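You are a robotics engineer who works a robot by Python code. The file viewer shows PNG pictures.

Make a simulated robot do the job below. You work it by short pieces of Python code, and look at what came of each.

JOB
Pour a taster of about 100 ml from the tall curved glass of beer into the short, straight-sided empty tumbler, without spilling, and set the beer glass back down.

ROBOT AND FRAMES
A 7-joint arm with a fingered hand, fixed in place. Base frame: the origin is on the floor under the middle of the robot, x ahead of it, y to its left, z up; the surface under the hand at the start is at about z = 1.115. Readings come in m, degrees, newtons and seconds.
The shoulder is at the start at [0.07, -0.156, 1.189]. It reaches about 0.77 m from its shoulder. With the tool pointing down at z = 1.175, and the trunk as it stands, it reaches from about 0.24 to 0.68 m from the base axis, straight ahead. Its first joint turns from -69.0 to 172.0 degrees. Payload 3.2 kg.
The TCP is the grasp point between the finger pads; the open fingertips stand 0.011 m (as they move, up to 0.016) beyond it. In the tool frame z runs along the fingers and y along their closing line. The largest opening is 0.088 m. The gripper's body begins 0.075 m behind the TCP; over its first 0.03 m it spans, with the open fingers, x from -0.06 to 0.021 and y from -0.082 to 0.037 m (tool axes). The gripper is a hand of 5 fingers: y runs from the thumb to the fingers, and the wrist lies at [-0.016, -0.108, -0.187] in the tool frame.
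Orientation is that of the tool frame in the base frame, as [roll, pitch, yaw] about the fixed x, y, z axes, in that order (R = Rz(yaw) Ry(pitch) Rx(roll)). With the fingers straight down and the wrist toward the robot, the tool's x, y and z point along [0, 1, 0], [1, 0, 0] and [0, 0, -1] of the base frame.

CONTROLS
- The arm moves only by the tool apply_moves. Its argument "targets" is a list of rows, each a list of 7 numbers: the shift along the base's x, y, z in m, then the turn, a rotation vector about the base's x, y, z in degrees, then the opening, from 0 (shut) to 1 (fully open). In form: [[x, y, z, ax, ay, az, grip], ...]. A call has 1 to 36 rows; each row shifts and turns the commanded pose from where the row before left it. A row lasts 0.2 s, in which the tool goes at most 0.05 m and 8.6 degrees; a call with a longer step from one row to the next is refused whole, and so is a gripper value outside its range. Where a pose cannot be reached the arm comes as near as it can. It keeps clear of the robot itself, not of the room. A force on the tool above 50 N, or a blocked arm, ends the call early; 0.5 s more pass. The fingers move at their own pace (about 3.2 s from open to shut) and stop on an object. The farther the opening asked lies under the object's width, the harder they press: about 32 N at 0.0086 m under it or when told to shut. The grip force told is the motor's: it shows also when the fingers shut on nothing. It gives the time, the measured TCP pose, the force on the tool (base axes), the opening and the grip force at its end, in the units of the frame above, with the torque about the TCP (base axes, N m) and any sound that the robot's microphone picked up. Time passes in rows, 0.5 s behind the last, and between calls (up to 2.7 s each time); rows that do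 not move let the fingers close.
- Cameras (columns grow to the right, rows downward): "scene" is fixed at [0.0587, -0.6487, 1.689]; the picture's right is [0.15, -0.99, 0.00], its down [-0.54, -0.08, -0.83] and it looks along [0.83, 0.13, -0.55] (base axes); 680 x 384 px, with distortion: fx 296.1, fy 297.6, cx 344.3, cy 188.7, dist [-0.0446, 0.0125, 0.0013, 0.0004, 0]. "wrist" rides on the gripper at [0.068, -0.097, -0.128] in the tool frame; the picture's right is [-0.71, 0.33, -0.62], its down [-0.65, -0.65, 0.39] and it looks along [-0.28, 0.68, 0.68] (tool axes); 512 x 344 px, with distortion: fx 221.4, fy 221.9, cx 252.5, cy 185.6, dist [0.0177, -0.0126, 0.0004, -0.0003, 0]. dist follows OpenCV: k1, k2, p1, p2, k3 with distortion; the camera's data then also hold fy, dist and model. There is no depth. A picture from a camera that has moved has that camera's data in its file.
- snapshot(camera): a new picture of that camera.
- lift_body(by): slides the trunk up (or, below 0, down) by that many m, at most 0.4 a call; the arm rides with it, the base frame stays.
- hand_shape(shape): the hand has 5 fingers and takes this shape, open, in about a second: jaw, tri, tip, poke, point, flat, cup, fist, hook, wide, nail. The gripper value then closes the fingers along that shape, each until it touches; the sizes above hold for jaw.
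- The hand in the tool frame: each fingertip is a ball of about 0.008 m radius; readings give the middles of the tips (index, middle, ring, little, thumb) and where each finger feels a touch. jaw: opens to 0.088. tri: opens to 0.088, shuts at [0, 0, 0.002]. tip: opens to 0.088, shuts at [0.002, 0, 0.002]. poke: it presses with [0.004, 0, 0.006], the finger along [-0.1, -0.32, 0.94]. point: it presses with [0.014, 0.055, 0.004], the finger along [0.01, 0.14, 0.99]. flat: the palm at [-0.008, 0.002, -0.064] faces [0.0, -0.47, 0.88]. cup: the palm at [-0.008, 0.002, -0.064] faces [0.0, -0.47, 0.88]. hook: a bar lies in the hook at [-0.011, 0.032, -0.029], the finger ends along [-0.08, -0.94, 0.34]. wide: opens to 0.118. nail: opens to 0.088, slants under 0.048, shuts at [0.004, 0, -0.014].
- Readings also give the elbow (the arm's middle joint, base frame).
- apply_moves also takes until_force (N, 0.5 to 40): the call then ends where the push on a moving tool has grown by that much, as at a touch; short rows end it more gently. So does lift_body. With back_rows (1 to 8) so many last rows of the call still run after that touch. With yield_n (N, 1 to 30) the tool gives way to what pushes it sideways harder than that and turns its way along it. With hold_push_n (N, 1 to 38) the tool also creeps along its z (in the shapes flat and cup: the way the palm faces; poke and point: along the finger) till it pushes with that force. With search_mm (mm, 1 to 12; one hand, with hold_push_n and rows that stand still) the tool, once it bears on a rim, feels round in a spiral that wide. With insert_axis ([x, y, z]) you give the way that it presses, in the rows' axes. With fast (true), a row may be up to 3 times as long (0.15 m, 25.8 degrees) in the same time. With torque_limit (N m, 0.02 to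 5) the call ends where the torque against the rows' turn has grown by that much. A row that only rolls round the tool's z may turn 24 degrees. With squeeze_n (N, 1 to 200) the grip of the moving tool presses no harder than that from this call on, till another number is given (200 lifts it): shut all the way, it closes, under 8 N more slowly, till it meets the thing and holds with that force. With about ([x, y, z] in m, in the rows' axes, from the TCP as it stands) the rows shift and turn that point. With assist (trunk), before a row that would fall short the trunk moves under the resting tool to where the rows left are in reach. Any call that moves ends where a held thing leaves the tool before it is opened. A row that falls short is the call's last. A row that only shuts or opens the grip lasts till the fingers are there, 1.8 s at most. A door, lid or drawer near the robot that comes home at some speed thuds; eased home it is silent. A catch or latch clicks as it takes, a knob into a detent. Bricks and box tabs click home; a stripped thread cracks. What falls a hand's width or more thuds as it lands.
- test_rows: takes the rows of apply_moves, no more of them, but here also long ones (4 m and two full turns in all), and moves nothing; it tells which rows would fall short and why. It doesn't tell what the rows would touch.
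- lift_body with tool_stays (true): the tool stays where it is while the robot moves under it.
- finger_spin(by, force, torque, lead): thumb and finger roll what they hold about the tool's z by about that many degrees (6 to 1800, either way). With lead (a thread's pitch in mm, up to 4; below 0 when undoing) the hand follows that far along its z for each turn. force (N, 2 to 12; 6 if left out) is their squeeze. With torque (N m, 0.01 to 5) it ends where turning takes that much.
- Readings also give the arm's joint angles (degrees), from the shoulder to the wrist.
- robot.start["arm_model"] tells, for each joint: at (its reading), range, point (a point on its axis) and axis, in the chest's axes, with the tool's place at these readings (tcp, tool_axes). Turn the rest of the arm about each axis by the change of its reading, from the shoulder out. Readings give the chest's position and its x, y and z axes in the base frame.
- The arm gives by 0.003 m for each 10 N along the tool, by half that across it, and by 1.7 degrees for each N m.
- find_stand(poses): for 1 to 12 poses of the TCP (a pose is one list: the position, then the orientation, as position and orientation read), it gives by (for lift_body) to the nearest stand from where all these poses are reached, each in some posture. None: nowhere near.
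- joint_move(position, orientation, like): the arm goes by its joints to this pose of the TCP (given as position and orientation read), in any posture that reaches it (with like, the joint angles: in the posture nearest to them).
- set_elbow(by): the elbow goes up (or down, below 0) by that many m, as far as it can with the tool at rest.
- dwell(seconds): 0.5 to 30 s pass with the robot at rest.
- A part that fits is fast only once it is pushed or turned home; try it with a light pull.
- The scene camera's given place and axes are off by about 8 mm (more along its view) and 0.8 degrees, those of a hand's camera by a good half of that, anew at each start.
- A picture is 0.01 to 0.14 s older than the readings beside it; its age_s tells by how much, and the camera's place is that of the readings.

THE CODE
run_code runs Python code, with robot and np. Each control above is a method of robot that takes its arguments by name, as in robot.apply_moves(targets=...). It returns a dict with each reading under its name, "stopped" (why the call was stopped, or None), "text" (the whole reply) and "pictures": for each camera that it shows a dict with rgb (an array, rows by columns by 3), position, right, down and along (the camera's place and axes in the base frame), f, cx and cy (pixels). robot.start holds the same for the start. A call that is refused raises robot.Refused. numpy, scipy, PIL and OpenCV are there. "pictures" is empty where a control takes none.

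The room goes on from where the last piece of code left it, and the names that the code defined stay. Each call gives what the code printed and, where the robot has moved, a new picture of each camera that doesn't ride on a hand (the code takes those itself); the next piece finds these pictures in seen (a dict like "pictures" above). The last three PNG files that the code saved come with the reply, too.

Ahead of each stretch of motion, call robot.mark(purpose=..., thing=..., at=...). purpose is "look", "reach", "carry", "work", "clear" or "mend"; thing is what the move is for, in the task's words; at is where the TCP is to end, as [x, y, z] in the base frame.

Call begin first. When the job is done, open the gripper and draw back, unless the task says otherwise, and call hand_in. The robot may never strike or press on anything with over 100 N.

Request:
begin()

```text
The code runs in /workdir/runs/start0.
time_s: 0.0
position: [0.263, -0.3704, 1.4499]
orientation: [-179.9, 0.0, 90.0]
force: [0.7, 0.3, 0.8]
wrist_torque: [0.0, -0.05, 0.03]
finger_gap: 0.088
gripper_force: 0.0
shape: jaw
fingertips: [[0.0096, 0.0502, -0.001], [-0.01, 0.0527, 0.0031], [-0.028, 0.0506, -0.0008], [-0.0458, 0.0473, -0.0195], [0.0006, -0.0526, 0.0013]]
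joint angles: [167.7, -5.1, -92.5, 57.5, -123.6, 115.2, 118.9]
elbow: [0.1198, -0.1598, 1.4327]
trunk travel left (down, up): [-0.814, 0.026]
chest position: [0.0004, -0.0011, 1.1883]
chest axes: [[1.0, 0.0004, 0.0001], [-0.0004, 1.0, 0.0014], [-0.0001, -0.0014, 1.0]]
at 0 s; pictures: scene
```

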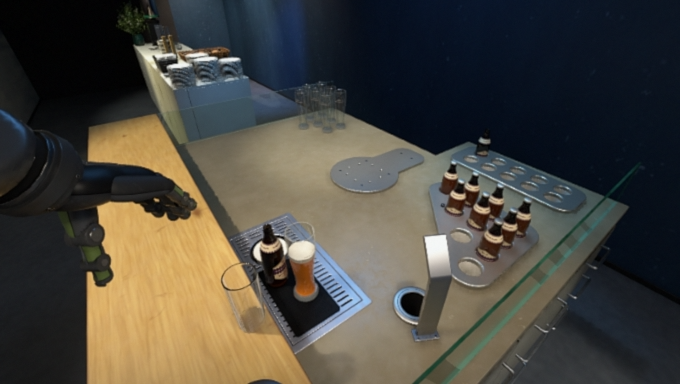

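```python
from PIL import Image
import cv2
print(robot.start.keys())
print(robot.start['arm_model'])
s=robot.snapshot(camera='scene'); w=robot.snapshot(camera='wrist')
S=s['pictures']['scene']; W=w['pictures']['wrist']
for P in (S,W):
    print({k:v for k,v in P.items() if k!='rgb'})
Image.fromarray(S['rgb']).resize((1360*1,768),Image.LANCZOS).save('s.png')
Image.fromarray(S['rgb'][195:365,200:400]).resize((1200,1020),Image.BICUBIC).save('sc.png')
Image.fromarray(W['rgb']).resize((1024,688),Image.LANCZOS).save('w.png')
```

```text
dict_keys(['stopped', 'text', 'time_s', 'position', 'orientation', 'force', 'wrist_torque', 'finger_gap', 'gripper_force', 'shape', 'fingertips', 'joint angles', 'elbow', 'trunk travel left (down, up)', 'chest position', 'chest axes', 'pictures', 'arm_model'])
{'at': [167.73, -5.14, -92.46, 57.53, -123.59, 115.17, 118.91], 'range': [[-66.0, 170.0], [-23.0, 147.0], [-147.0, 147.0], [2.0, 144.0], [-164.0, 164.0], [-115.0, 115.0], [-172.0, 172.0]], 'point': [[0.0701, -0.0884, 0.0004], [0.0701, -0.1541, 0.0005], [0.0859, -0.1473, 0.073], [0.1221, -0.1594, 0.245], [0.1366, -0.2188, 0.3252], [0.156, -0.3814, 0.4497], [0.189, -0.3815, 0.4057]], 'axis': [[0.0, -1.0, 0.0014], [0.9772, -0.0003, -0.2125], [0.2117, 0.091, 0.9731], [0.9771, -0.043, -0.2085], [0.0944, -0.7905, 0.6051], [0.6995, 0.4851, 0.5247], [0.6009, -0.002, -0.7993]], 'slides': [False, False, False, False, False, False, False], 'tcp': [0.2635, -0.3656, 0.2627], 'tool_axes': [[-0.0003, 1.0, -0.0028], [1.0, 0.0003, -0.0011], [-0.0011, -0.0028, -1.0]]}
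{'position': array([ 0.0587, -0.6487,  1.689 ]), 'right': array([ 0.1526, -0.9883,  0.    ]), 'down': array([-0.5438, -0.084 , -0.835 ]), 'along': array([ 0.8252,  0.1275, -0.5502]), 'f': 296.1, 'cx': 344.3, 'cy': 188.7, 'fy': 297.6, 'dist': array([-0.0446,  0.0125,  0.0013,  0.0004,  0.    ]), 'model': 'radial', 'age_s': 0.103}
{'position': array([ 0.1659, -0.3023,  1.5776]), 'right': array([ 0.3323, -0.7071,  0.6241]), 'down': array([-0.6533, -0.6498, -0.3885]), 'along': array([ 0.6803, -0.2786, -0.6779]), 'f': 221.4, 'cx': 252.5, 'cy': 185.6, 'fy': 221.9, 'dist': array([ 0.0177, -0.0126,  0.0004, -0.0003,  0.    ]), 'model': 'radial', 'age_s': 0.096}
at 0 s; pictures: s.png, sc.png, w.png
```

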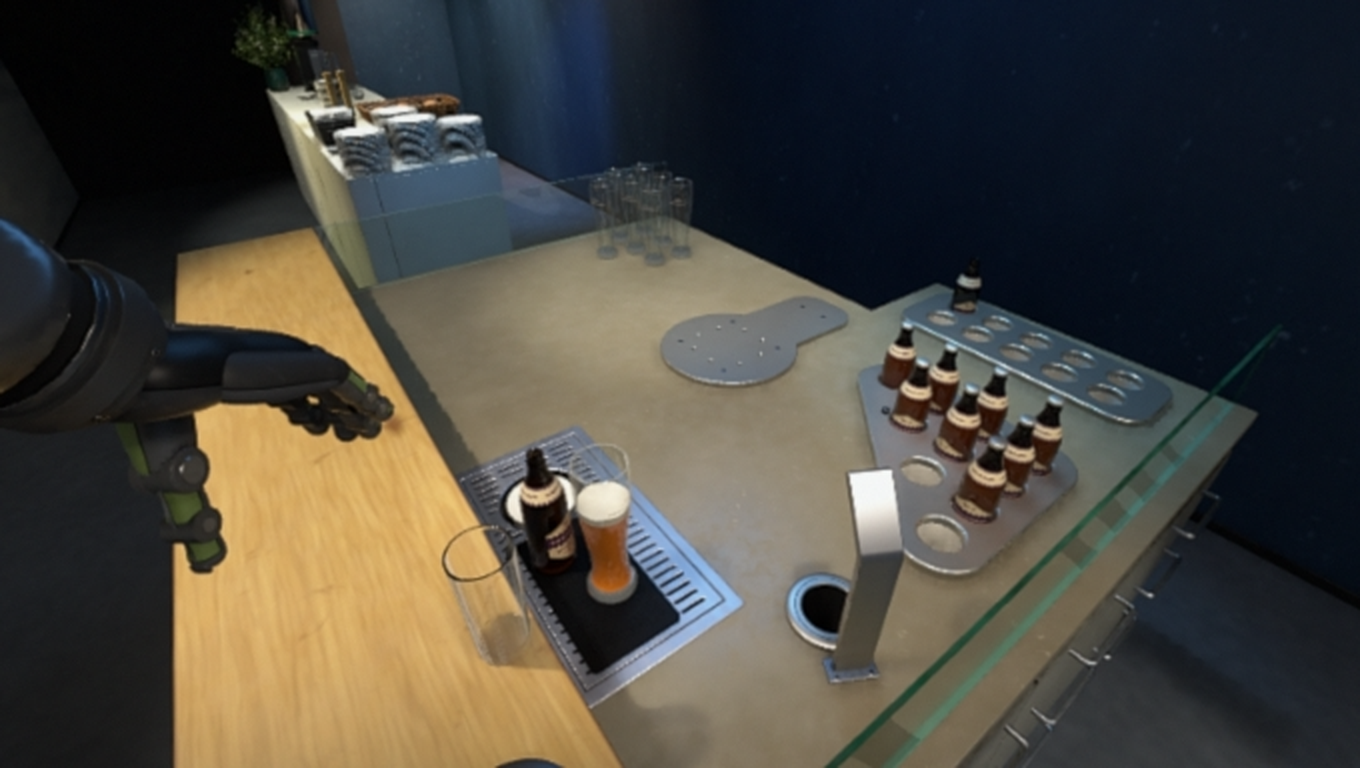

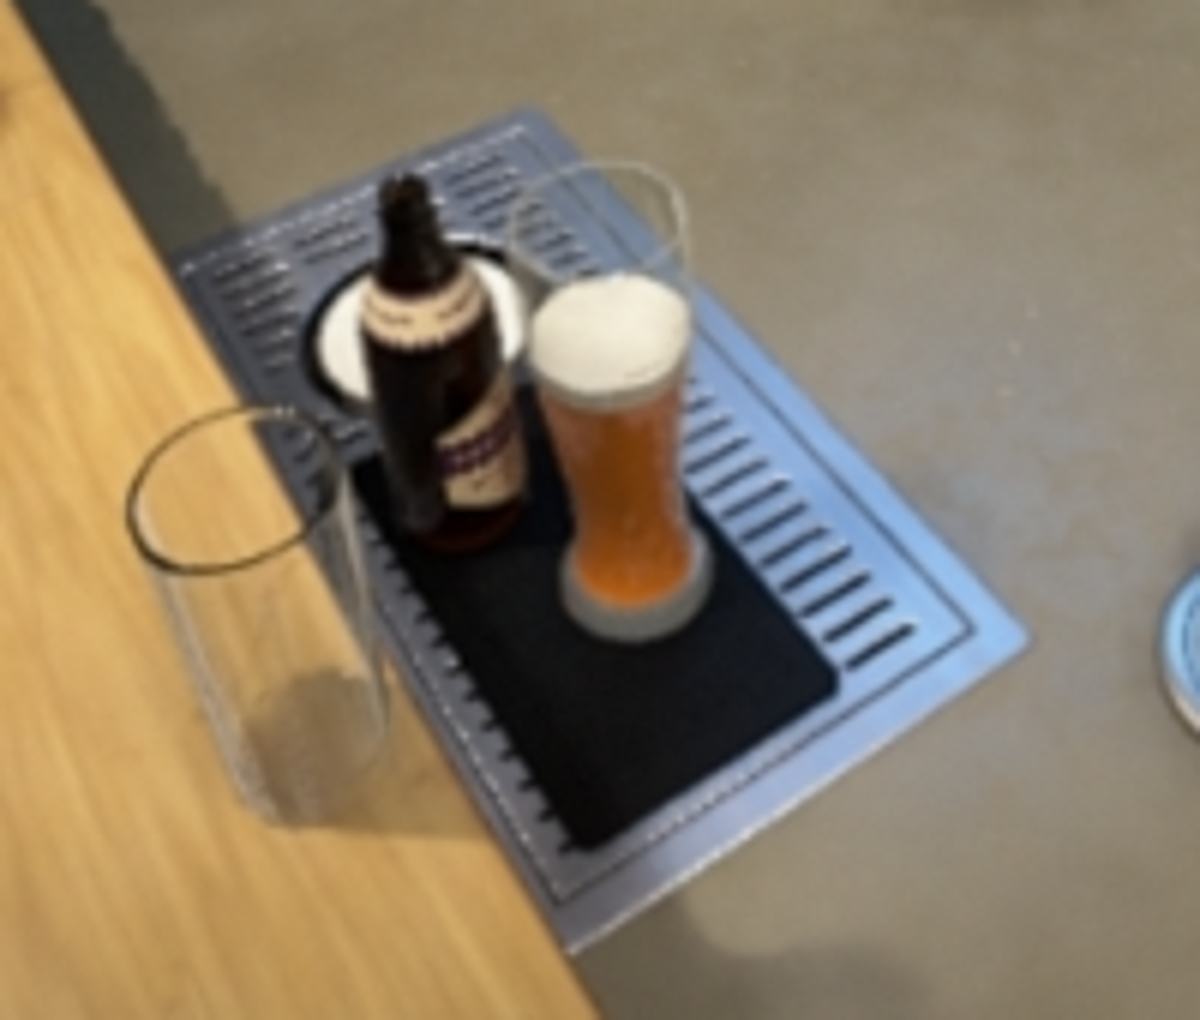

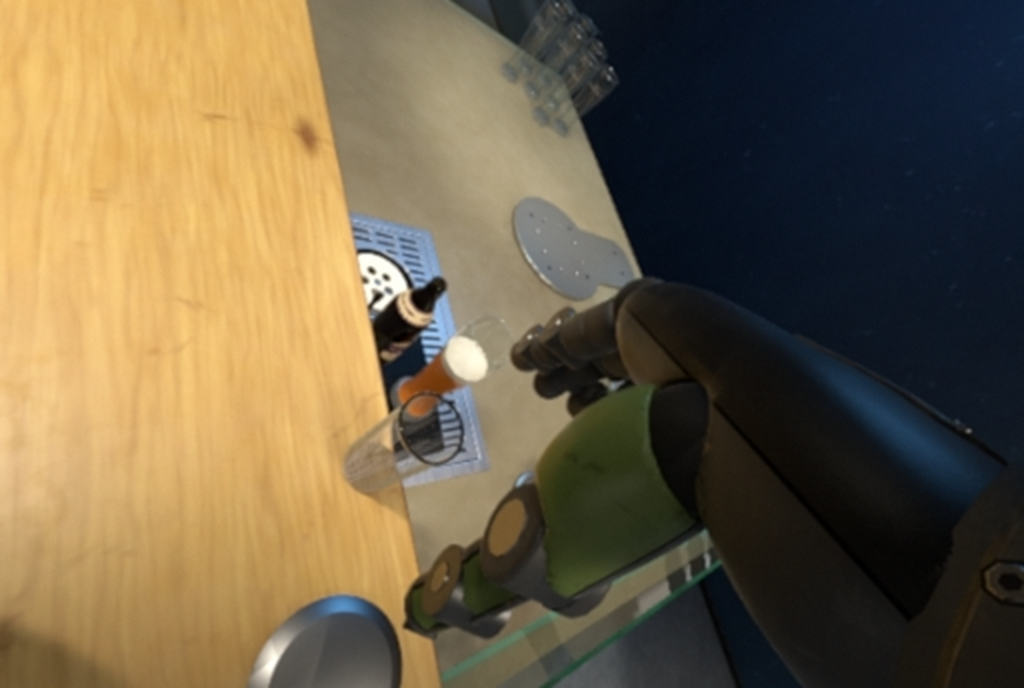

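```python
from PIL import ImageDraw
from scipy.spatial.transform import Rotation as Rot
from scipy.optimize import least_squares
def K(P): return np.array([[P['f'],0,P['cx']],[0,P['fy'],P['cy']],[0,0,1.]])
def Rc(P):
    M=np.array([P['right'],P['down'],P['along']]); u,s,vt=np.linalg.svd(M); return u@vt
def ray(P,u,v):
    x=cv2.undistortPoints(np.array([[[u,v]]],float),K(P),np.array(P['dist']))[0,0]
    d=Rc(P).T@np.array([x[0],x[1],1.]); return d/np.linalg.norm(d)
def proj(P,X):
    X=np.atleast_2d(np.array(X,float)); c=(X-P['position'])@Rc(P).T
    return cv2.projectPoints(c,np.zeros(3),np.zeros(3),K(P),np.array(P['dist']))[0][:,0]
def onz(P,u,v,z):
    d=ray(P,u,v); return P['position']+d*(z-P['position'][2])/d[2]
def tri(obs):
    A=np.zeros((3,3));b=np.zeros(3)
    for P,u,v in obs:
        d=ray(P,u,v);M=np.eye(3)-np.outer(d,d);A+=M;b+=M@P['position']
    X=np.linalg.solve(A,b)
    return X.round(4),[(proj(P,X)[0]-[u,v]).round(1) for P,u,v in obs]
def zoom(P,x0,y0,x1,y1,name,k=8,curves=(),grid=10,gain=1.0):
    a=np.clip(P['rgb'][y0:y1,x0:x1].astype(float)*gain,0,255).astype(np.uint8)
    im=Image.fromarray(a).resize(((x1-x0)*k,(y1-y0)*k),Image.BICUBIC); d=ImageDraw.Draw(im)
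    if grid:
        for x in range((x0//grid+1)*grid,x1,grid):
            d.line([((x-x0+.5)*k,0),((x-x0+.5)*k,8)],fill=(255,0,0)); d.text(((x-x0+.5)*k+2,8),str(x),fill=(255,0,0))
            for y in range((y0//grid+1)*grid,y1,grid):
                d.ellipse([(x-x0+.5)*k-1,(y-y0+.5)*k-1,(x-x0+.5)*k+1,(y-y0+.5)*k+1],fill=(255,0,0))
        for y in range((y0//grid+1)*grid,y1,grid):
            d.text((2,(y-y0+.5)*k-5),str(y),fill=(255,0,0))
    for c in curves:
        p=proj(P,c)
        for q in p:
            X=(q[0]-x0+.5)*k;Y=(q[1]-y0+.5)*k
            d.ellipse([X-1,Y-1,X+1,Y+1],fill=(0,255,0))
    im.save(name)
S0,W0=S,W
zoom(S,210,210,330,345,'a.png',k=9)
zoom(W,160,125,275,255,'b.png',k=9)
```

```text
at 0 s; pictures: a.png, b.png
```

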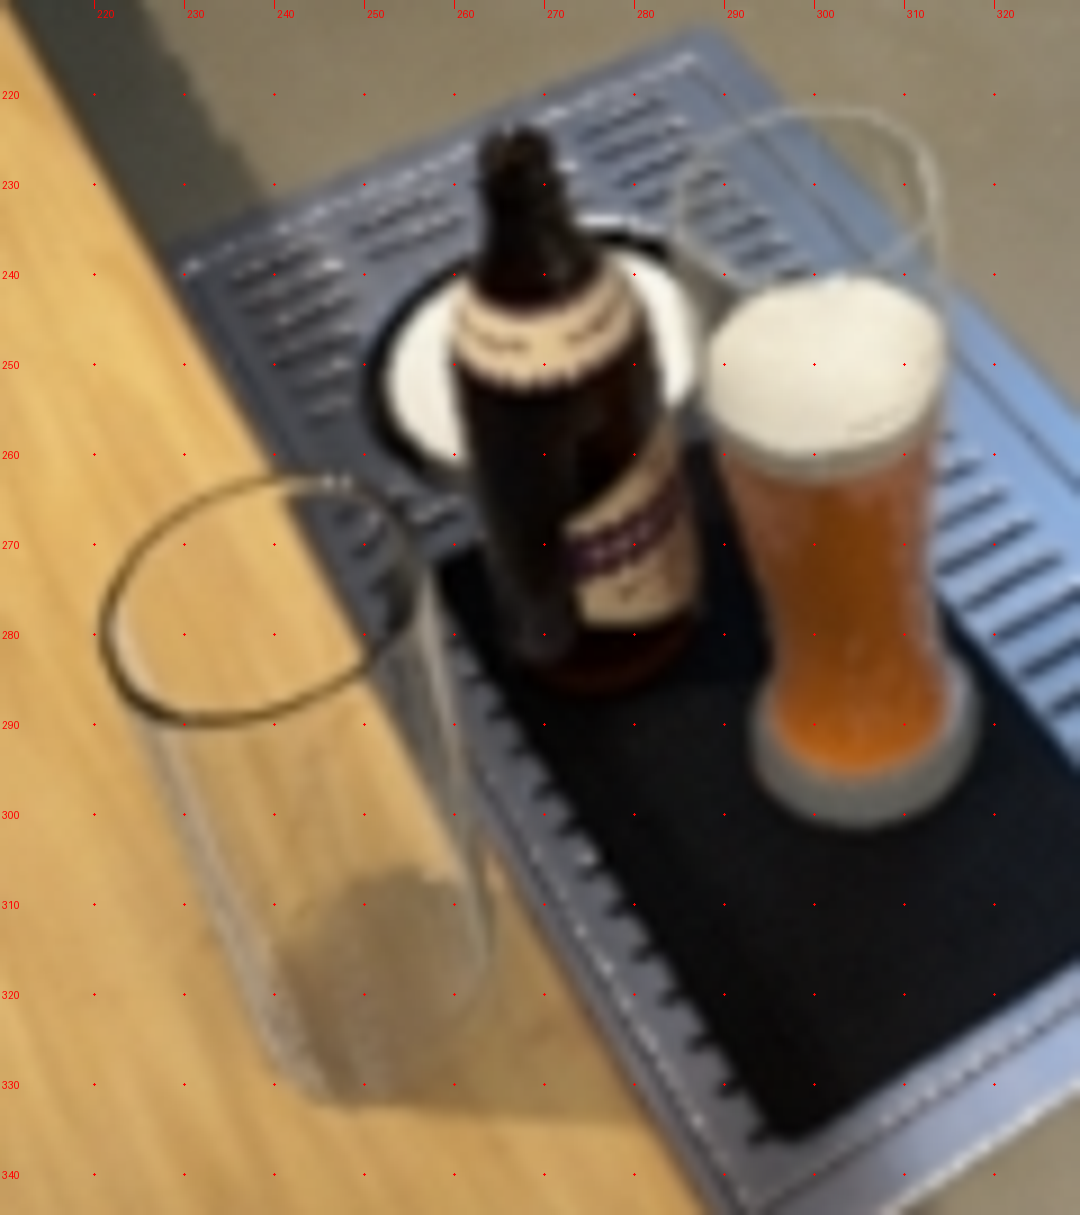

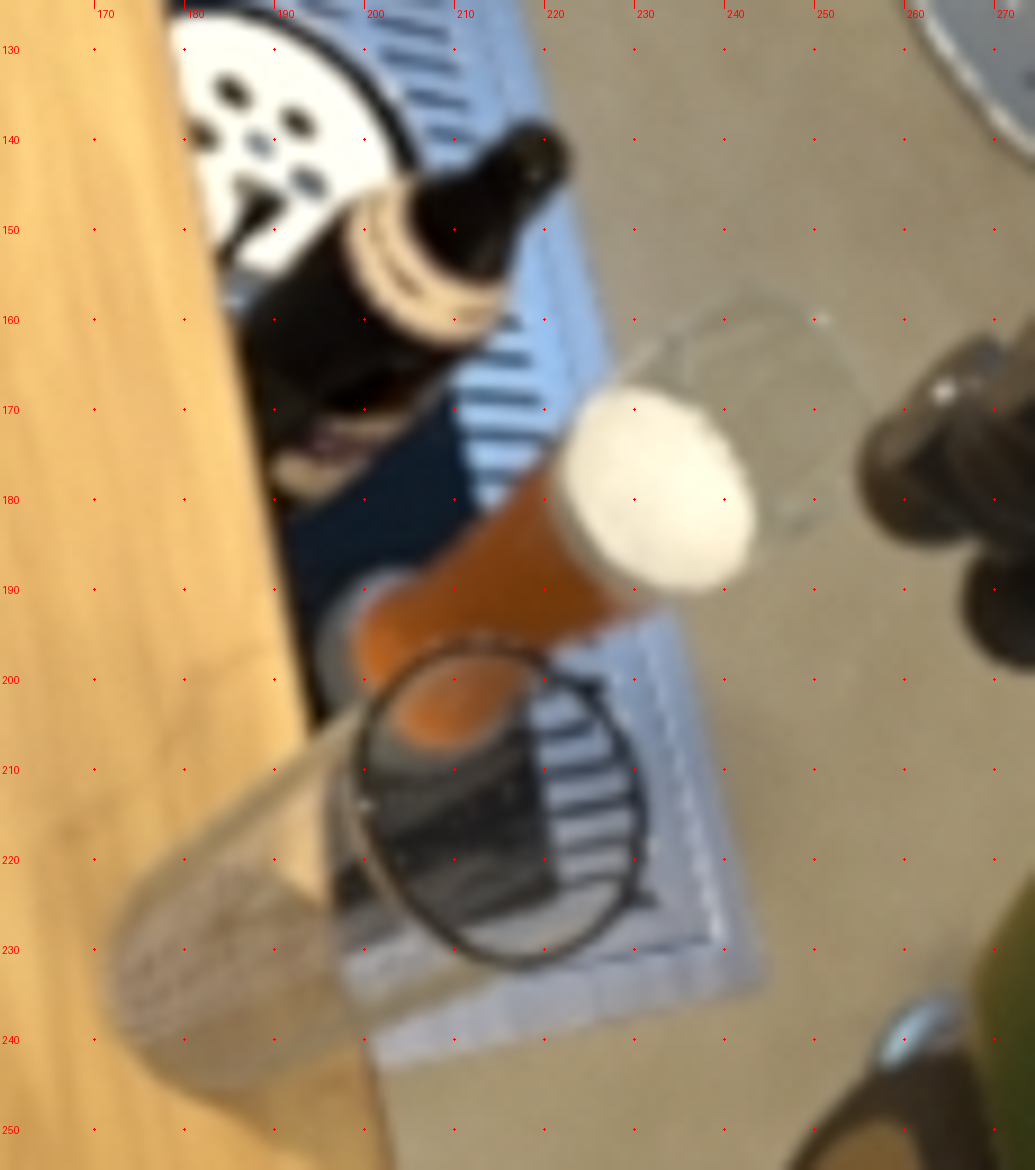

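```python
pts={'tumb rim':((238.8,276.2),(215.2,214)),
'tumb base':((251.5,320),(185,233)),
'foam':((301.3,250.2),(232.8,178.8)),
'beer rim':((299,232),(245,171)),
'beer base':((305.5,291.5),(205,199)),
'bottle top':((266.7,226),(219,141.5)),
'tray corner':((371,301),(245,234.5)),
'tray corner2':((288.5,212.5),(215.5,115.5)),
'mat corner':((339.5,309),(222,225)),
}
for k,(a,b) in pts.items(): print(k,tri([(S,*a),(W,*b)]))
print('edge',[onz(S,*p,1.115).round(3) for p in [(210,210),(288,344),(157,114),(311,383)]],[onz(W,*p,1.115).round(3) for p in [(177.5,125),(203,254),(153,0),(221,343)]])
print('near edge',[onz(S,*p,1.115).round(3) for p in [(88,128),(87,380)]])
print(onz(S,251.5,320,1.115),onz(W,185,233,1.115))
zoom(W,100,270,250,344,'b.png',k=7)
zoom(S,200,220,470,384,'a.png',k=5)
```

```text
tumb rim (array([ 0.385 , -0.399 ,  1.2517]), [array([-1.2,  3.4]), array([ 2.6, -2.5])])
tumb base (array([ 0.3824, -0.4005,  1.1211]), [array([-0.9,  2.3]), array([ 1.7, -1.5])])
foam (array([ 0.6304, -0.4371,  1.0841]), [array([-0.3,  1.5]), array([ 0.9, -1. ])])
beer rim (array([ 0.6252, -0.4377,  1.1527]), [array([-0.4,  2.6]), array([ 1.7, -1.7])])
beer base (array([ 0.6273, -0.4364,  0.9078]), [array([-0.3,  1.2]), array([ 0.8, -0.7])])
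bottle top (array([ 0.6614, -0.33  ,  1.1312]), [array([-0.2,  1.8]), array([ 1.2, -1.3])])
tray corner (array([ 0.6195, -0.6427,  0.9108]), [array([-0.4,  2. ]), array([ 1.1, -1.1])])
tray corner2 (array([ 1.0182, -0.2569,  0.9018]), [array([-0. ,  0.1]), array([ 0.1, -0.1])])
mat corner (array([ 0.6   , -0.5497,  0.8848]), [array([-0.2,  0.7]), array([ 0.4, -0.4])])
edge [array([ 0.732, -0.109,  1.115]), array([ 0.354, -0.49 ,  1.115]), array([1.539, 0.696, 1.115]), array([ 0.291, -0.553,  1.115])] [array([ 0.607, -0.221,  1.115]), array([ 0.366, -0.461,  1.115]), array([0.951, 0.12 , 1.115]), array([ 0.243, -0.586,  1.115])]
near edge [array([1.293, 0.929, 1.115]), array([ 0.228, -0.149,  1.115])]
[ 0.39118612 -0.39768956  1.115     ] [ 0.38011056 -0.40063199  1.115     ]
at 0 s; pictures: b.png, a.png
```

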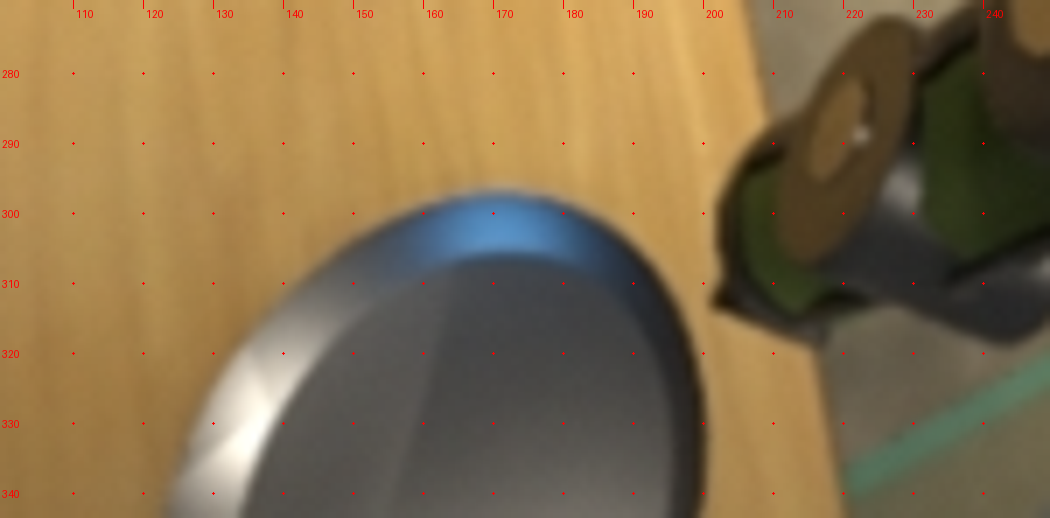

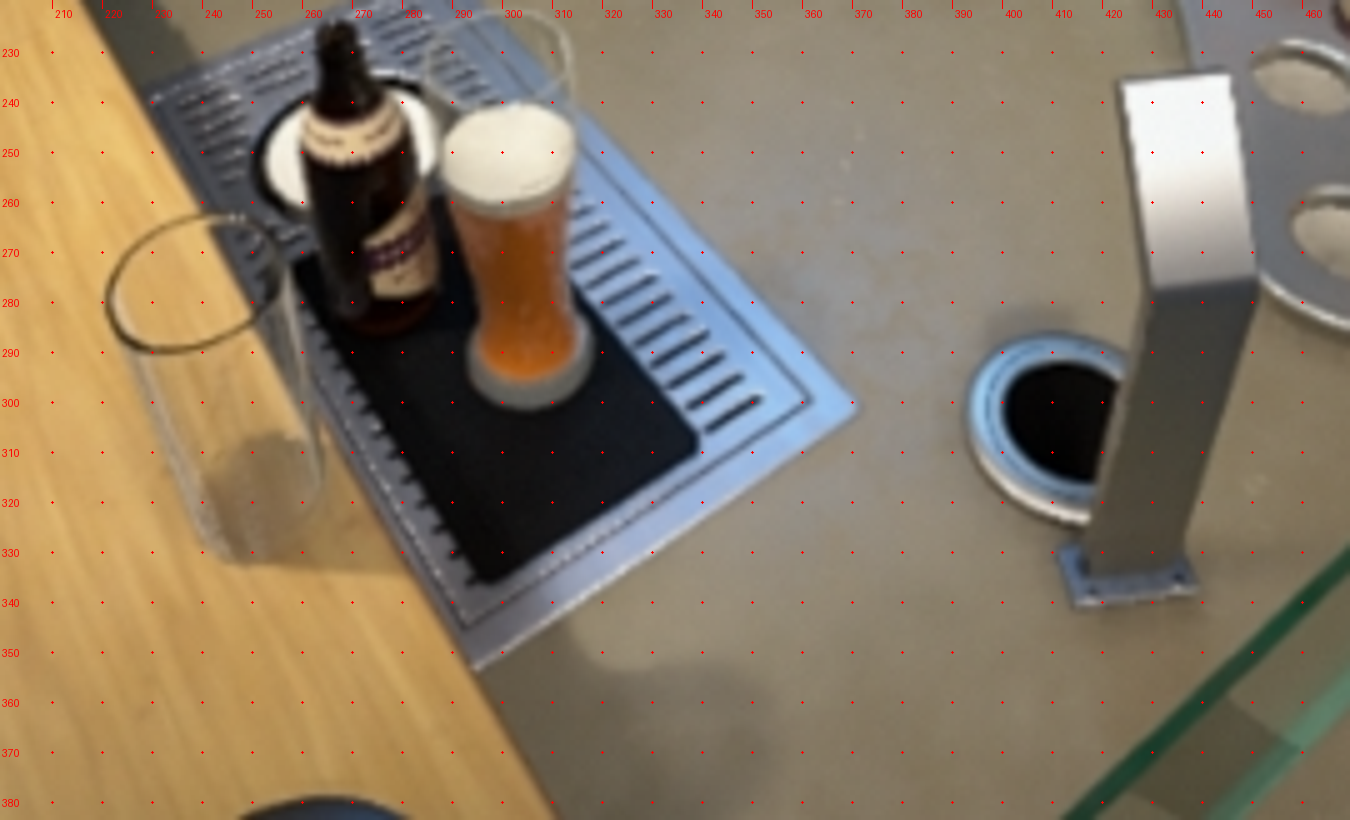

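```python
AM=robot.start['arm_model']
q0=np.array(AM['at']);QR=np.array(AM['range']);JP=np.array(AM['point']);JA=np.array(AM['axis']);JA/=np.linalg.norm(JA,axis=1)[:,None]
T0=np.array(AM['tcp']);R0=Rot.from_matrix(np.array(AM['tool_axes']).T).as_matrix()
CH=np.array(robot.start['chest position']);CR=Rot.from_matrix(np.array(robot.start['chest axes']).T).as_matrix()
def fk(q,dz=0):
    R=np.eye(3);t=np.zeros(3);P=[]
    for i in range(7):
        P.append(R@JP[i]+t)
        Ri=Rot.from_rotvec(JA[i]*np.radians(q[i]-q0[i])).as_matrix()
        t=R@(JP[i]-Ri@JP[i])+t;R=R@Ri
    f=lambda x:CR@x+CH+[0,0,dz]
    return f(R@T0+t),CR@R@R0,np.array([f(p) for p in P])
print(fk(q0))
def ik(p,R,qi,dz=0,w=1e-4):
    def f(q):
        a,b,_=fk(q,dz); return np.r_[(a-p)*10,Rot.from_matrix(b@R.T).as_rotvec()*2,(q-qi)*w]
    r=least_squares(f,np.clip(qi,QR[:,0]+.01,QR[:,1]-.01),bounds=(QR[:,0],QR[:,1]))
    return r.x,np.linalg.norm(r.fun[:6])
def Rg(psi,p):
    psi,p=np.radians([psi,p]);h=np.array([np.cos(psi),np.sin(psi),0]);Z=np.array([0,0,1.])
    z=np.cos(p)*h-np.sin(p)*Z;x=np.sin(p)*h+np.cos(p)*Z
    return np.array([x,np.cross(z,x),z]).T
def eul(R): return Rot.from_matrix(R).as_euler('xyz',degrees=True)
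def Rof(r): return Rot.from_euler('xyz',r['orientation'],degrees=True).as_matrix()
G=np.array([0.627,-0.437]);TB=np.array([0.385,-0.399]);BT=np.array([0.661,-0.33])
WR=np.array([-0.016,-0.108,-0.187])
for psi in (-40,-30,-20,-10,0):
  for p in (25,30,35):
    R=Rg(psi,p);t=np.r_[G,1.10];w_=t+R@WR
    print(psi,p,w_.round(3),'edge',round((w_[0]-w_[1]-.835)/1.414,3),'tumb',round(np.linalg.norm(w_[:2]-TB),3))
print('disc',tri([(S,265,379.5),(W,184,300)]))
print([onz(W,*p,1.12).round(3) for p in [(124,340),(140,311),(171,296.5),(192,308),(200,332)]],[onz(S,*p,1.12).round(3) for p in [(248,383),(265,379),(282,383)]])
print('tap',onz(S,425,336,0.9))
```

```text
(array([ 0.26402005, -0.36696202,  1.45051433]), array([[-7.01327382e-04,  9.99999255e-01, -9.98735184e-04],
       [ 9.99998774e-01,  6.99928239e-04, -1.40057681e-03],
       [-1.39987673e-03, -9.99716223e-04, -9.99998520e-01]]), array([[ 0.07053532, -0.08947243,  1.18858327],
       [ 0.07056159, -0.1551725 ,  1.18859129],
       [ 0.08635164, -0.14846769,  1.26110233],
       [ 0.12253933, -0.160794  ,  1.43308885],
       [ 0.13705509, -0.22030042,  1.51320706],
       [ 0.15650773, -0.3830668 ,  1.63748125],
       [ 0.18951215, -0.383092  ,  1.59348446]]))
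-40 25 [ 0.561 -0.241  1.165] edge -0.023 tumb 0.237
-40 30 [ 0.566 -0.245  1.18 ] edge -0.017 tumb 0.238
-40 35 [ 0.572 -0.25   1.194] edge -0.009 tumb 0.239
-30 25 [ 0.528 -0.255  1.165] edge -0.036 tumb 0.203
-30 30 [ 0.534 -0.258  1.18 ] edge -0.03 tumb 0.205
-30 35 [ 0.54  -0.262  1.194] edge -0.023 tumb 0.207
-20 25 [ 0.498 -0.275  1.165] edge -0.043 tumb 0.168
-20 30 [ 0.504 -0.277  1.18 ] edge -0.038 tumb 0.17
-20 35 [ 0.511 -0.28   1.194] edge -0.031 tumb 0.174
-10 25 [ 0.472 -0.3    1.165] edge -0.044 tumb 0.132
-10 30 [ 0.478 -0.301  1.18 ] edge -0.039 tumb 0.135
-10 35 [ 0.486 -0.302  1.194] edge -0.033 tumb 0.14
0 25 [ 0.451 -0.329  1.165] edge -0.039 tumb 0.096
0 30 [ 0.457 -0.329  1.18 ] edge -0.035 tumb 0.1
0 35 [ 0.465 -0.329  1.194] edge -0.029 tumb 0.106
disc (array([ 0.2744, -0.4713,  1.1241]), [array([-1.6,  3.3]), array([ 2.3, -2.4])])
[array([ 0.179, -0.414,  1.12 ]), array([ 0.221, -0.411,  1.12 ]), array([ 0.263, -0.445,  1.12 ]), array([ 0.266, -0.493,  1.12 ]), array([ 0.24, -0.53,  1.12])] [array([ 0.271, -0.443,  1.12 ]), array([ 0.282, -0.47 ,  1.12 ]), array([ 0.281, -0.503,  1.12 ])]
tap [ 0.54379606 -0.80108503  0.9       ]
at 0 s; pictures: none, as the robot has not moved
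```

```python
from scipy.spatial.transform import Slerp
from scipy.interpolate import CubicSpline, PchipInterpolator
cp=np.array(robot.start['position']);cR=Rof(robot.start)
def rows_from(poses,grips,p=None,R=None):
    p=cp if p is None else p;R=cR if R is None else R;rows=[]
    if np.isscalar(grips): grips=[grips]*len(poses)
    for (a,b),g in zip(poses,grips):
        rows.append([float(x) for x in np.r_[a-p,Rot.from_matrix(b@R.T).as_rotvec(degrees=True),g]]);p,R=a,b
    return rows
def ease(n): 
    t=np.arange(1,n+1)/n; return t*t*(3-2*t)
def bez(P,t):
    P=[np.array(x,float) for x in P]
    while len(P)>1: P=[a*(1-t)+b*t for a,b in zip(P[:-1],P[1:])]
    return P[0]
def slerp(Ra,Rb,t): return Rot.from_rotvec(Rot.from_matrix(Rb@Ra.T).as_rotvec()*t).as_matrix()@Ra
PSI,PIT=-20,32
RG=Rg(PSI,PIT);H=np.array([np.cos(np.radians(PSI)),np.sin(np.radians(PSI)),0])
print(np.degrees(Rot.from_matrix(RG@cR.T).magnitude()))
via=np.array([0.47,-0.37,1.35])
p1=[(bez([cp,[0.38,-0.36,1.43],via],t),slerp(cR,RG,t)) for t in ease(22)]
p2=[(bez([via,[0.57,-0.41,1.30],np.r_[G,1.2]-0.04*H,np.r_[G,1.10]],t),RG) for t in ease(12)]
print(robot.test_rows(targets=rows_from(p1+p2,1))['text'])
q=q0.copy()
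for a,b in (p1+p2)[1::2]:
    q,e=ik(a,b,q,w=3e-4);P=fk(q)[2];print(a.round(3),q.round(0),round(e,3),P[3].round(3),P[5].round(3))
qg=q.copy()
def pourpose(psi,tilt,lip,sgn=1,dz=0.05,r=0.037):
    h=np.array([np.cos(np.radians(psi)),np.sin(np.radians(psi)),0]);left=np.cross([0,0,1],h)
    Rt=Rot.from_rotvec(h*np.radians(tilt)*sgn).as_matrix()
    return lip-Rt@(np.array([0,0,dz])-sgn*r*left),Rt@Rg(psi,PIT)
for sgn in (1,-1):
  for psi in (-40,-20,0,20,45):
    q=qg.copy()
    for tilt,z in ((0,1.40),(40,1.35),(75,1.27)):
        a,b=pourpose(psi,tilt,np.r_[TB,z],sgn);q,e=ik(a,b,q,w=1e-4);P=fk(q)[2];print(sgn,psi,tilt,a.round(3),q.round(0),round(e,3),P[3].round(3),P[5].round(3))
```

```text
119.82599040527698
would fall short: row 13, 14, 15, 16, 17, 18, 19, 20, 21, 24, 25, 26, 27 (row 13: joint 2, 7 at its end (1 is at the shoulder); short by 0.008 m and 4.0 degrees; another posture of the arm reaches the last pose; with assist the robot looks for a place from which the rows are in reach)
fingertips at the last pose, as now bent (base frame): [[0.614, -0.483, 1.109], [0.607, -0.483, 1.091], [0.595, -0.477, 1.078], [0.572, -0.465, 1.072], [0.647, -0.385, 1.1]]
[ 0.268 -0.37   1.449] [ 167.   -6.  -93.   59. -123.  114.  121.] 0.0 [ 0.124 -0.159  1.433] [ 0.156 -0.385  1.633]
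[ 0.283 -0.369  1.446] [ 166.   -9.  -94.   65. -120.  109.  126.] 0.0 [ 0.129 -0.144  1.432] [ 0.159 -0.378  1.623]
[ 0.305 -0.367  1.441] [ 164.  -14.  -95.   74. -117.  102.  133.] 0.0 [ 0.137 -0.12   1.427] [ 0.164 -0.366  1.605]
[ 0.331 -0.366  1.433] [ 160.  -21.  -96.   84. -112.   93.  143.] 0.0 [ 0.15  -0.091  1.417] [ 0.174 -0.346  1.581]
[ 0.359 -0.365  1.421] [ 136.  -23. -120.   94.  -91.   98.  152.] 0.0 [ 0.227 -0.08   1.369] [ 0.192 -0.321  1.552]
[ 0.387 -0.365  1.408] [ 117.  -23. -134.  103.  -79.   98.  168.] 0.0 [ 0.272 -0.077  1.314] [ 0.218 -0.292  1.522]
[ 0.413 -0.366  1.393] [ 108.  -23. -136.  111.  -71.   95.  172.] 0.397 [ 0.289 -0.076  1.281] [ 0.225 -0.294  1.483]
[ 0.436 -0.367  1.377] [ 105.  -23. -132.  116.  -65.   90.  172.] 0.847 [ 0.294 -0.077  1.269] [ 0.228 -0.312  1.45 ]
[ 0.454 -0.368  1.363] [ 106.  -23. -126.  117.  -59.   85.  172.] 1.2 [ 0.295 -0.079  1.27 ] [ 0.234 -0.334  1.423]
[ 0.466 -0.37   1.354] [ 110.  -23. -117.  116.  -56.   79.  172.] 1.422 [ 0.29  -0.081  1.284] [ 0.243 -0.357  1.403]
[ 0.47 -0.37  1.35] [170. -23. -35.  92. -18. -46. 117.] 0.385 [ 0.134 -0.073  1.416] [ 0.394 -0.225  1.457]
[ 0.491 -0.378  1.338] [170. -23. -33.  96. -22. -40. 123.] 0.212 [ 0.134 -0.072  1.416] [ 0.395 -0.227  1.433]
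[ 0.533 -0.396  1.302] [164. -23. -35.  98. -25. -30. 130.] 0.0 [ 0.159 -0.073  1.407] [ 0.413 -0.238  1.387]
[ 0.572 -0.413  1.244] [150. -21. -39.  94. -25. -24. 138.] 0.0 [ 0.209 -0.081  1.383] [ 0.452 -0.255  1.329]
[ 0.6   -0.426  1.177] [136. -21. -43.  90. -24. -18. 146.] 0.0 [ 0.252 -0.084  1.345] [ 0.48  -0.268  1.262]
[ 0.619 -0.434  1.122] [124. -20. -47.  85. -23. -15. 152.] 0.0 [ 0.281 -0.088  1.306] [ 0.499 -0.276  1.207]
[ 0.627 -0.437  1.1  ] [119. -20. -49.  82. -23. -15. 155.] 0.0 [ 0.291 -0.092  1.289] [ 0.507 -0.279  1.185]
1 -40 0 [ 0.409 -0.371  1.35 ] [170. -23. -29.  90. -34. -69. 140.] 0.452 [ 0.135 -0.07   1.415] [ 0.411 -0.193  1.452]
1 -40 40 [ 0.424 -0.353  1.335] [170. -23. -46.  87.  11. -68. 130.] 0.466 [ 0.131 -0.076  1.418] [ 0.36  -0.256  1.504]
1 -40 75 [ 0.422 -0.355  1.293] [170. -23. -60. 108.  56. -64. 108.] 0.423 [ 0.126 -0.08   1.421] [ 0.278 -0.343  1.435]
1 -20 0 [ 0.398 -0.364  1.35 ] [170. -23. -45.  87.  -5. -59. 100.] 0.861 [ 0.131 -0.076  1.418] [ 0.364 -0.253  1.502]
1 -20 40 [ 0.406 -0.342  1.335] [170. -23. -61.  93.  37. -71.  87.] 0.548 [ 0.125 -0.081  1.421] [ 0.292 -0.32   1.507]
1 -20 75 [ 0.405 -0.345  1.293] [170. -23. -67. 113.  63. -76.  82.] 0.181 [ 0.123 -0.082  1.422] [ 0.236 -0.364  1.421]
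1 0 0 [ 0.385 -0.362  1.35 ] [170. -23. -70. 102.  57. -57.  23.] 0.814 [ 0.121 -0.082  1.422] [ 0.235 -0.358  1.479]
1 0 40 [ 0.385 -0.339  1.335] [170. -23. -71. 102.  54. -78.  53.] 0.354 [ 0.121 -0.082  1.422] [ 0.233 -0.358  1.485]
1 0 75 [ 0.385 -0.341  1.293] [170. -17. -71. 110.  61. -88.  65.] 0.0 [ 0.122 -0.107  1.428] [ 0.218 -0.395  1.419]
1 20 0 [ 0.372 -0.364  1.35 ] [ 117.  -23. -125.  122.  -69.  104.  172.] 0.191 [ 0.275 -0.079  1.311] [ 0.169 -0.338  1.43 ]
1 20 40 [ 0.364 -0.342  1.335] [ 133.  -16. -111.  116.  -92.  115.  172.] 0.878 [ 0.243 -0.112  1.365] [ 0.152 -0.397  1.416]
1 20 75 [ 0.365 -0.345  1.293] [ 141.   -5.  -94.  117. -104.  115.  172.] 1.403 [ 0.226 -0.159  1.385] [ 0.156 -0.45   1.331]
1 45 0 [ 0.359 -0.373  1.35 ] [ 168.  -16.  -83.  108. -101.   86.  157.] 0.0 [ 0.127 -0.113  1.429] [ 0.165 -0.415  1.435]
1 45 40 [ 0.342 -0.356  1.335] [ 148.   -7.  -97.   97. -106.  115.  172.] 0.39 [ 0.201 -0.15   1.402] [ 0.186 -0.451  1.447]
1 45 75 [ 0.344 -0.358  1.293] [ 147.   -0.  -88.   99. -120.  115.  172.] 1.059 [ 0.207 -0.181  1.396] [ 0.21  -0.485  1.377]
-1 -40 0 [ 0.361 -0.427  1.35 ] [170. -23. -43.  95. -27. -59. 128.] 0.532 [ 0.132 -0.076  1.418] [ 0.365 -0.266  1.462]
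-1 -40 40 [ 0.346 -0.445  1.335] [170. -23. -30. 122. -88. -61. 167.] 0.423 [ 0.135 -0.071  1.415] [ 0.355 -0.249  1.304]
-1 -40 75 [ 0.348 -0.443  1.293] [ 170.  -15.  -26.  140. -122.  -84.  172.] 0.052 [ 0.138 -0.105  1.424] [ 0.297 -0.251  1.21 ]
-1 -20 0 [ 0.372 -0.434  1.35 ] [170. -23. -61.  99.  19. -41.  70.] 0.602 [ 0.125 -0.081  1.421] [ 0.283 -0.334  1.478]
-1 -20 40 [ 0.364 -0.456  1.335] [170. -23. -45. 134.  40.  44.  31.] 0.523 [ 0.131 -0.076  1.418] [ 0.279 -0.304  1.282]
-1 -20 75 [ 0.365 -0.453  1.293] [161. -22. -44. 144.  30.  74.  24.] 0.051 [ 0.166 -0.081  1.408] [ 0.251 -0.295  1.21 ]
-1 0 0 [ 0.385 -0.436  1.35 ] [170. -23. -73. 117. -97.  43. 172.] 0.414 [ 0.12  -0.083  1.423] [ 0.203 -0.375  1.411]
-1 0 40 [ 0.385 -0.459  1.335] [170. -23. -63. 133. -25.  42.  82.] 0.25 [ 0.125 -0.081  1.421] [ 0.217 -0.35   1.315]
-1 0 75 [ 0.385 -0.457  1.293] [149. -18. -61. 141.   4.  84.  52.] 0.0 [ 0.206 -0.103  1.392] [ 0.218 -0.347  1.211]
-1 20 0 [ 0.398 -0.434  1.35 ] [159. -22. -84. 110. -94.  65. 171.] 0.0 [ 0.161 -0.09   1.412] [ 0.204 -0.39   1.435]
-1 20 40 [ 0.406 -0.456  1.335] [145. -23. -85. 127. -42.  70. 114.] 0.0 [ 0.211 -0.085  1.383] [ 0.202 -0.384  1.332]
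-1 20 75 [ 0.405 -0.453  1.293] [133.  -9. -74. 130.  -5. 101.  75.] 0.0 [ 0.26  -0.142  1.352] [ 0.21  -0.407  1.211]
-1 45 0 [ 0.411 -0.425  1.35 ] [159.  -3. -82.  92. -94.  85. 159.] 0.0 [ 0.164 -0.168  1.42 ] [ 0.217 -0.467  1.435]
-1 45 40 [ 0.428 -0.442  1.335] [158.  -2. -76. 109. -60.  84. 109.] 0.0 [ 0.172 -0.174  1.417] [ 0.213 -0.463  1.332]
-1 45 75 [ 0.426 -0.44   1.293] [152.  13. -66. 111. -40. 108.  67.] 0.0 [ 0.193 -0.238  1.39 ] [ 0.23  -0.48   1.211]
at 0 s; pictures: scene
```

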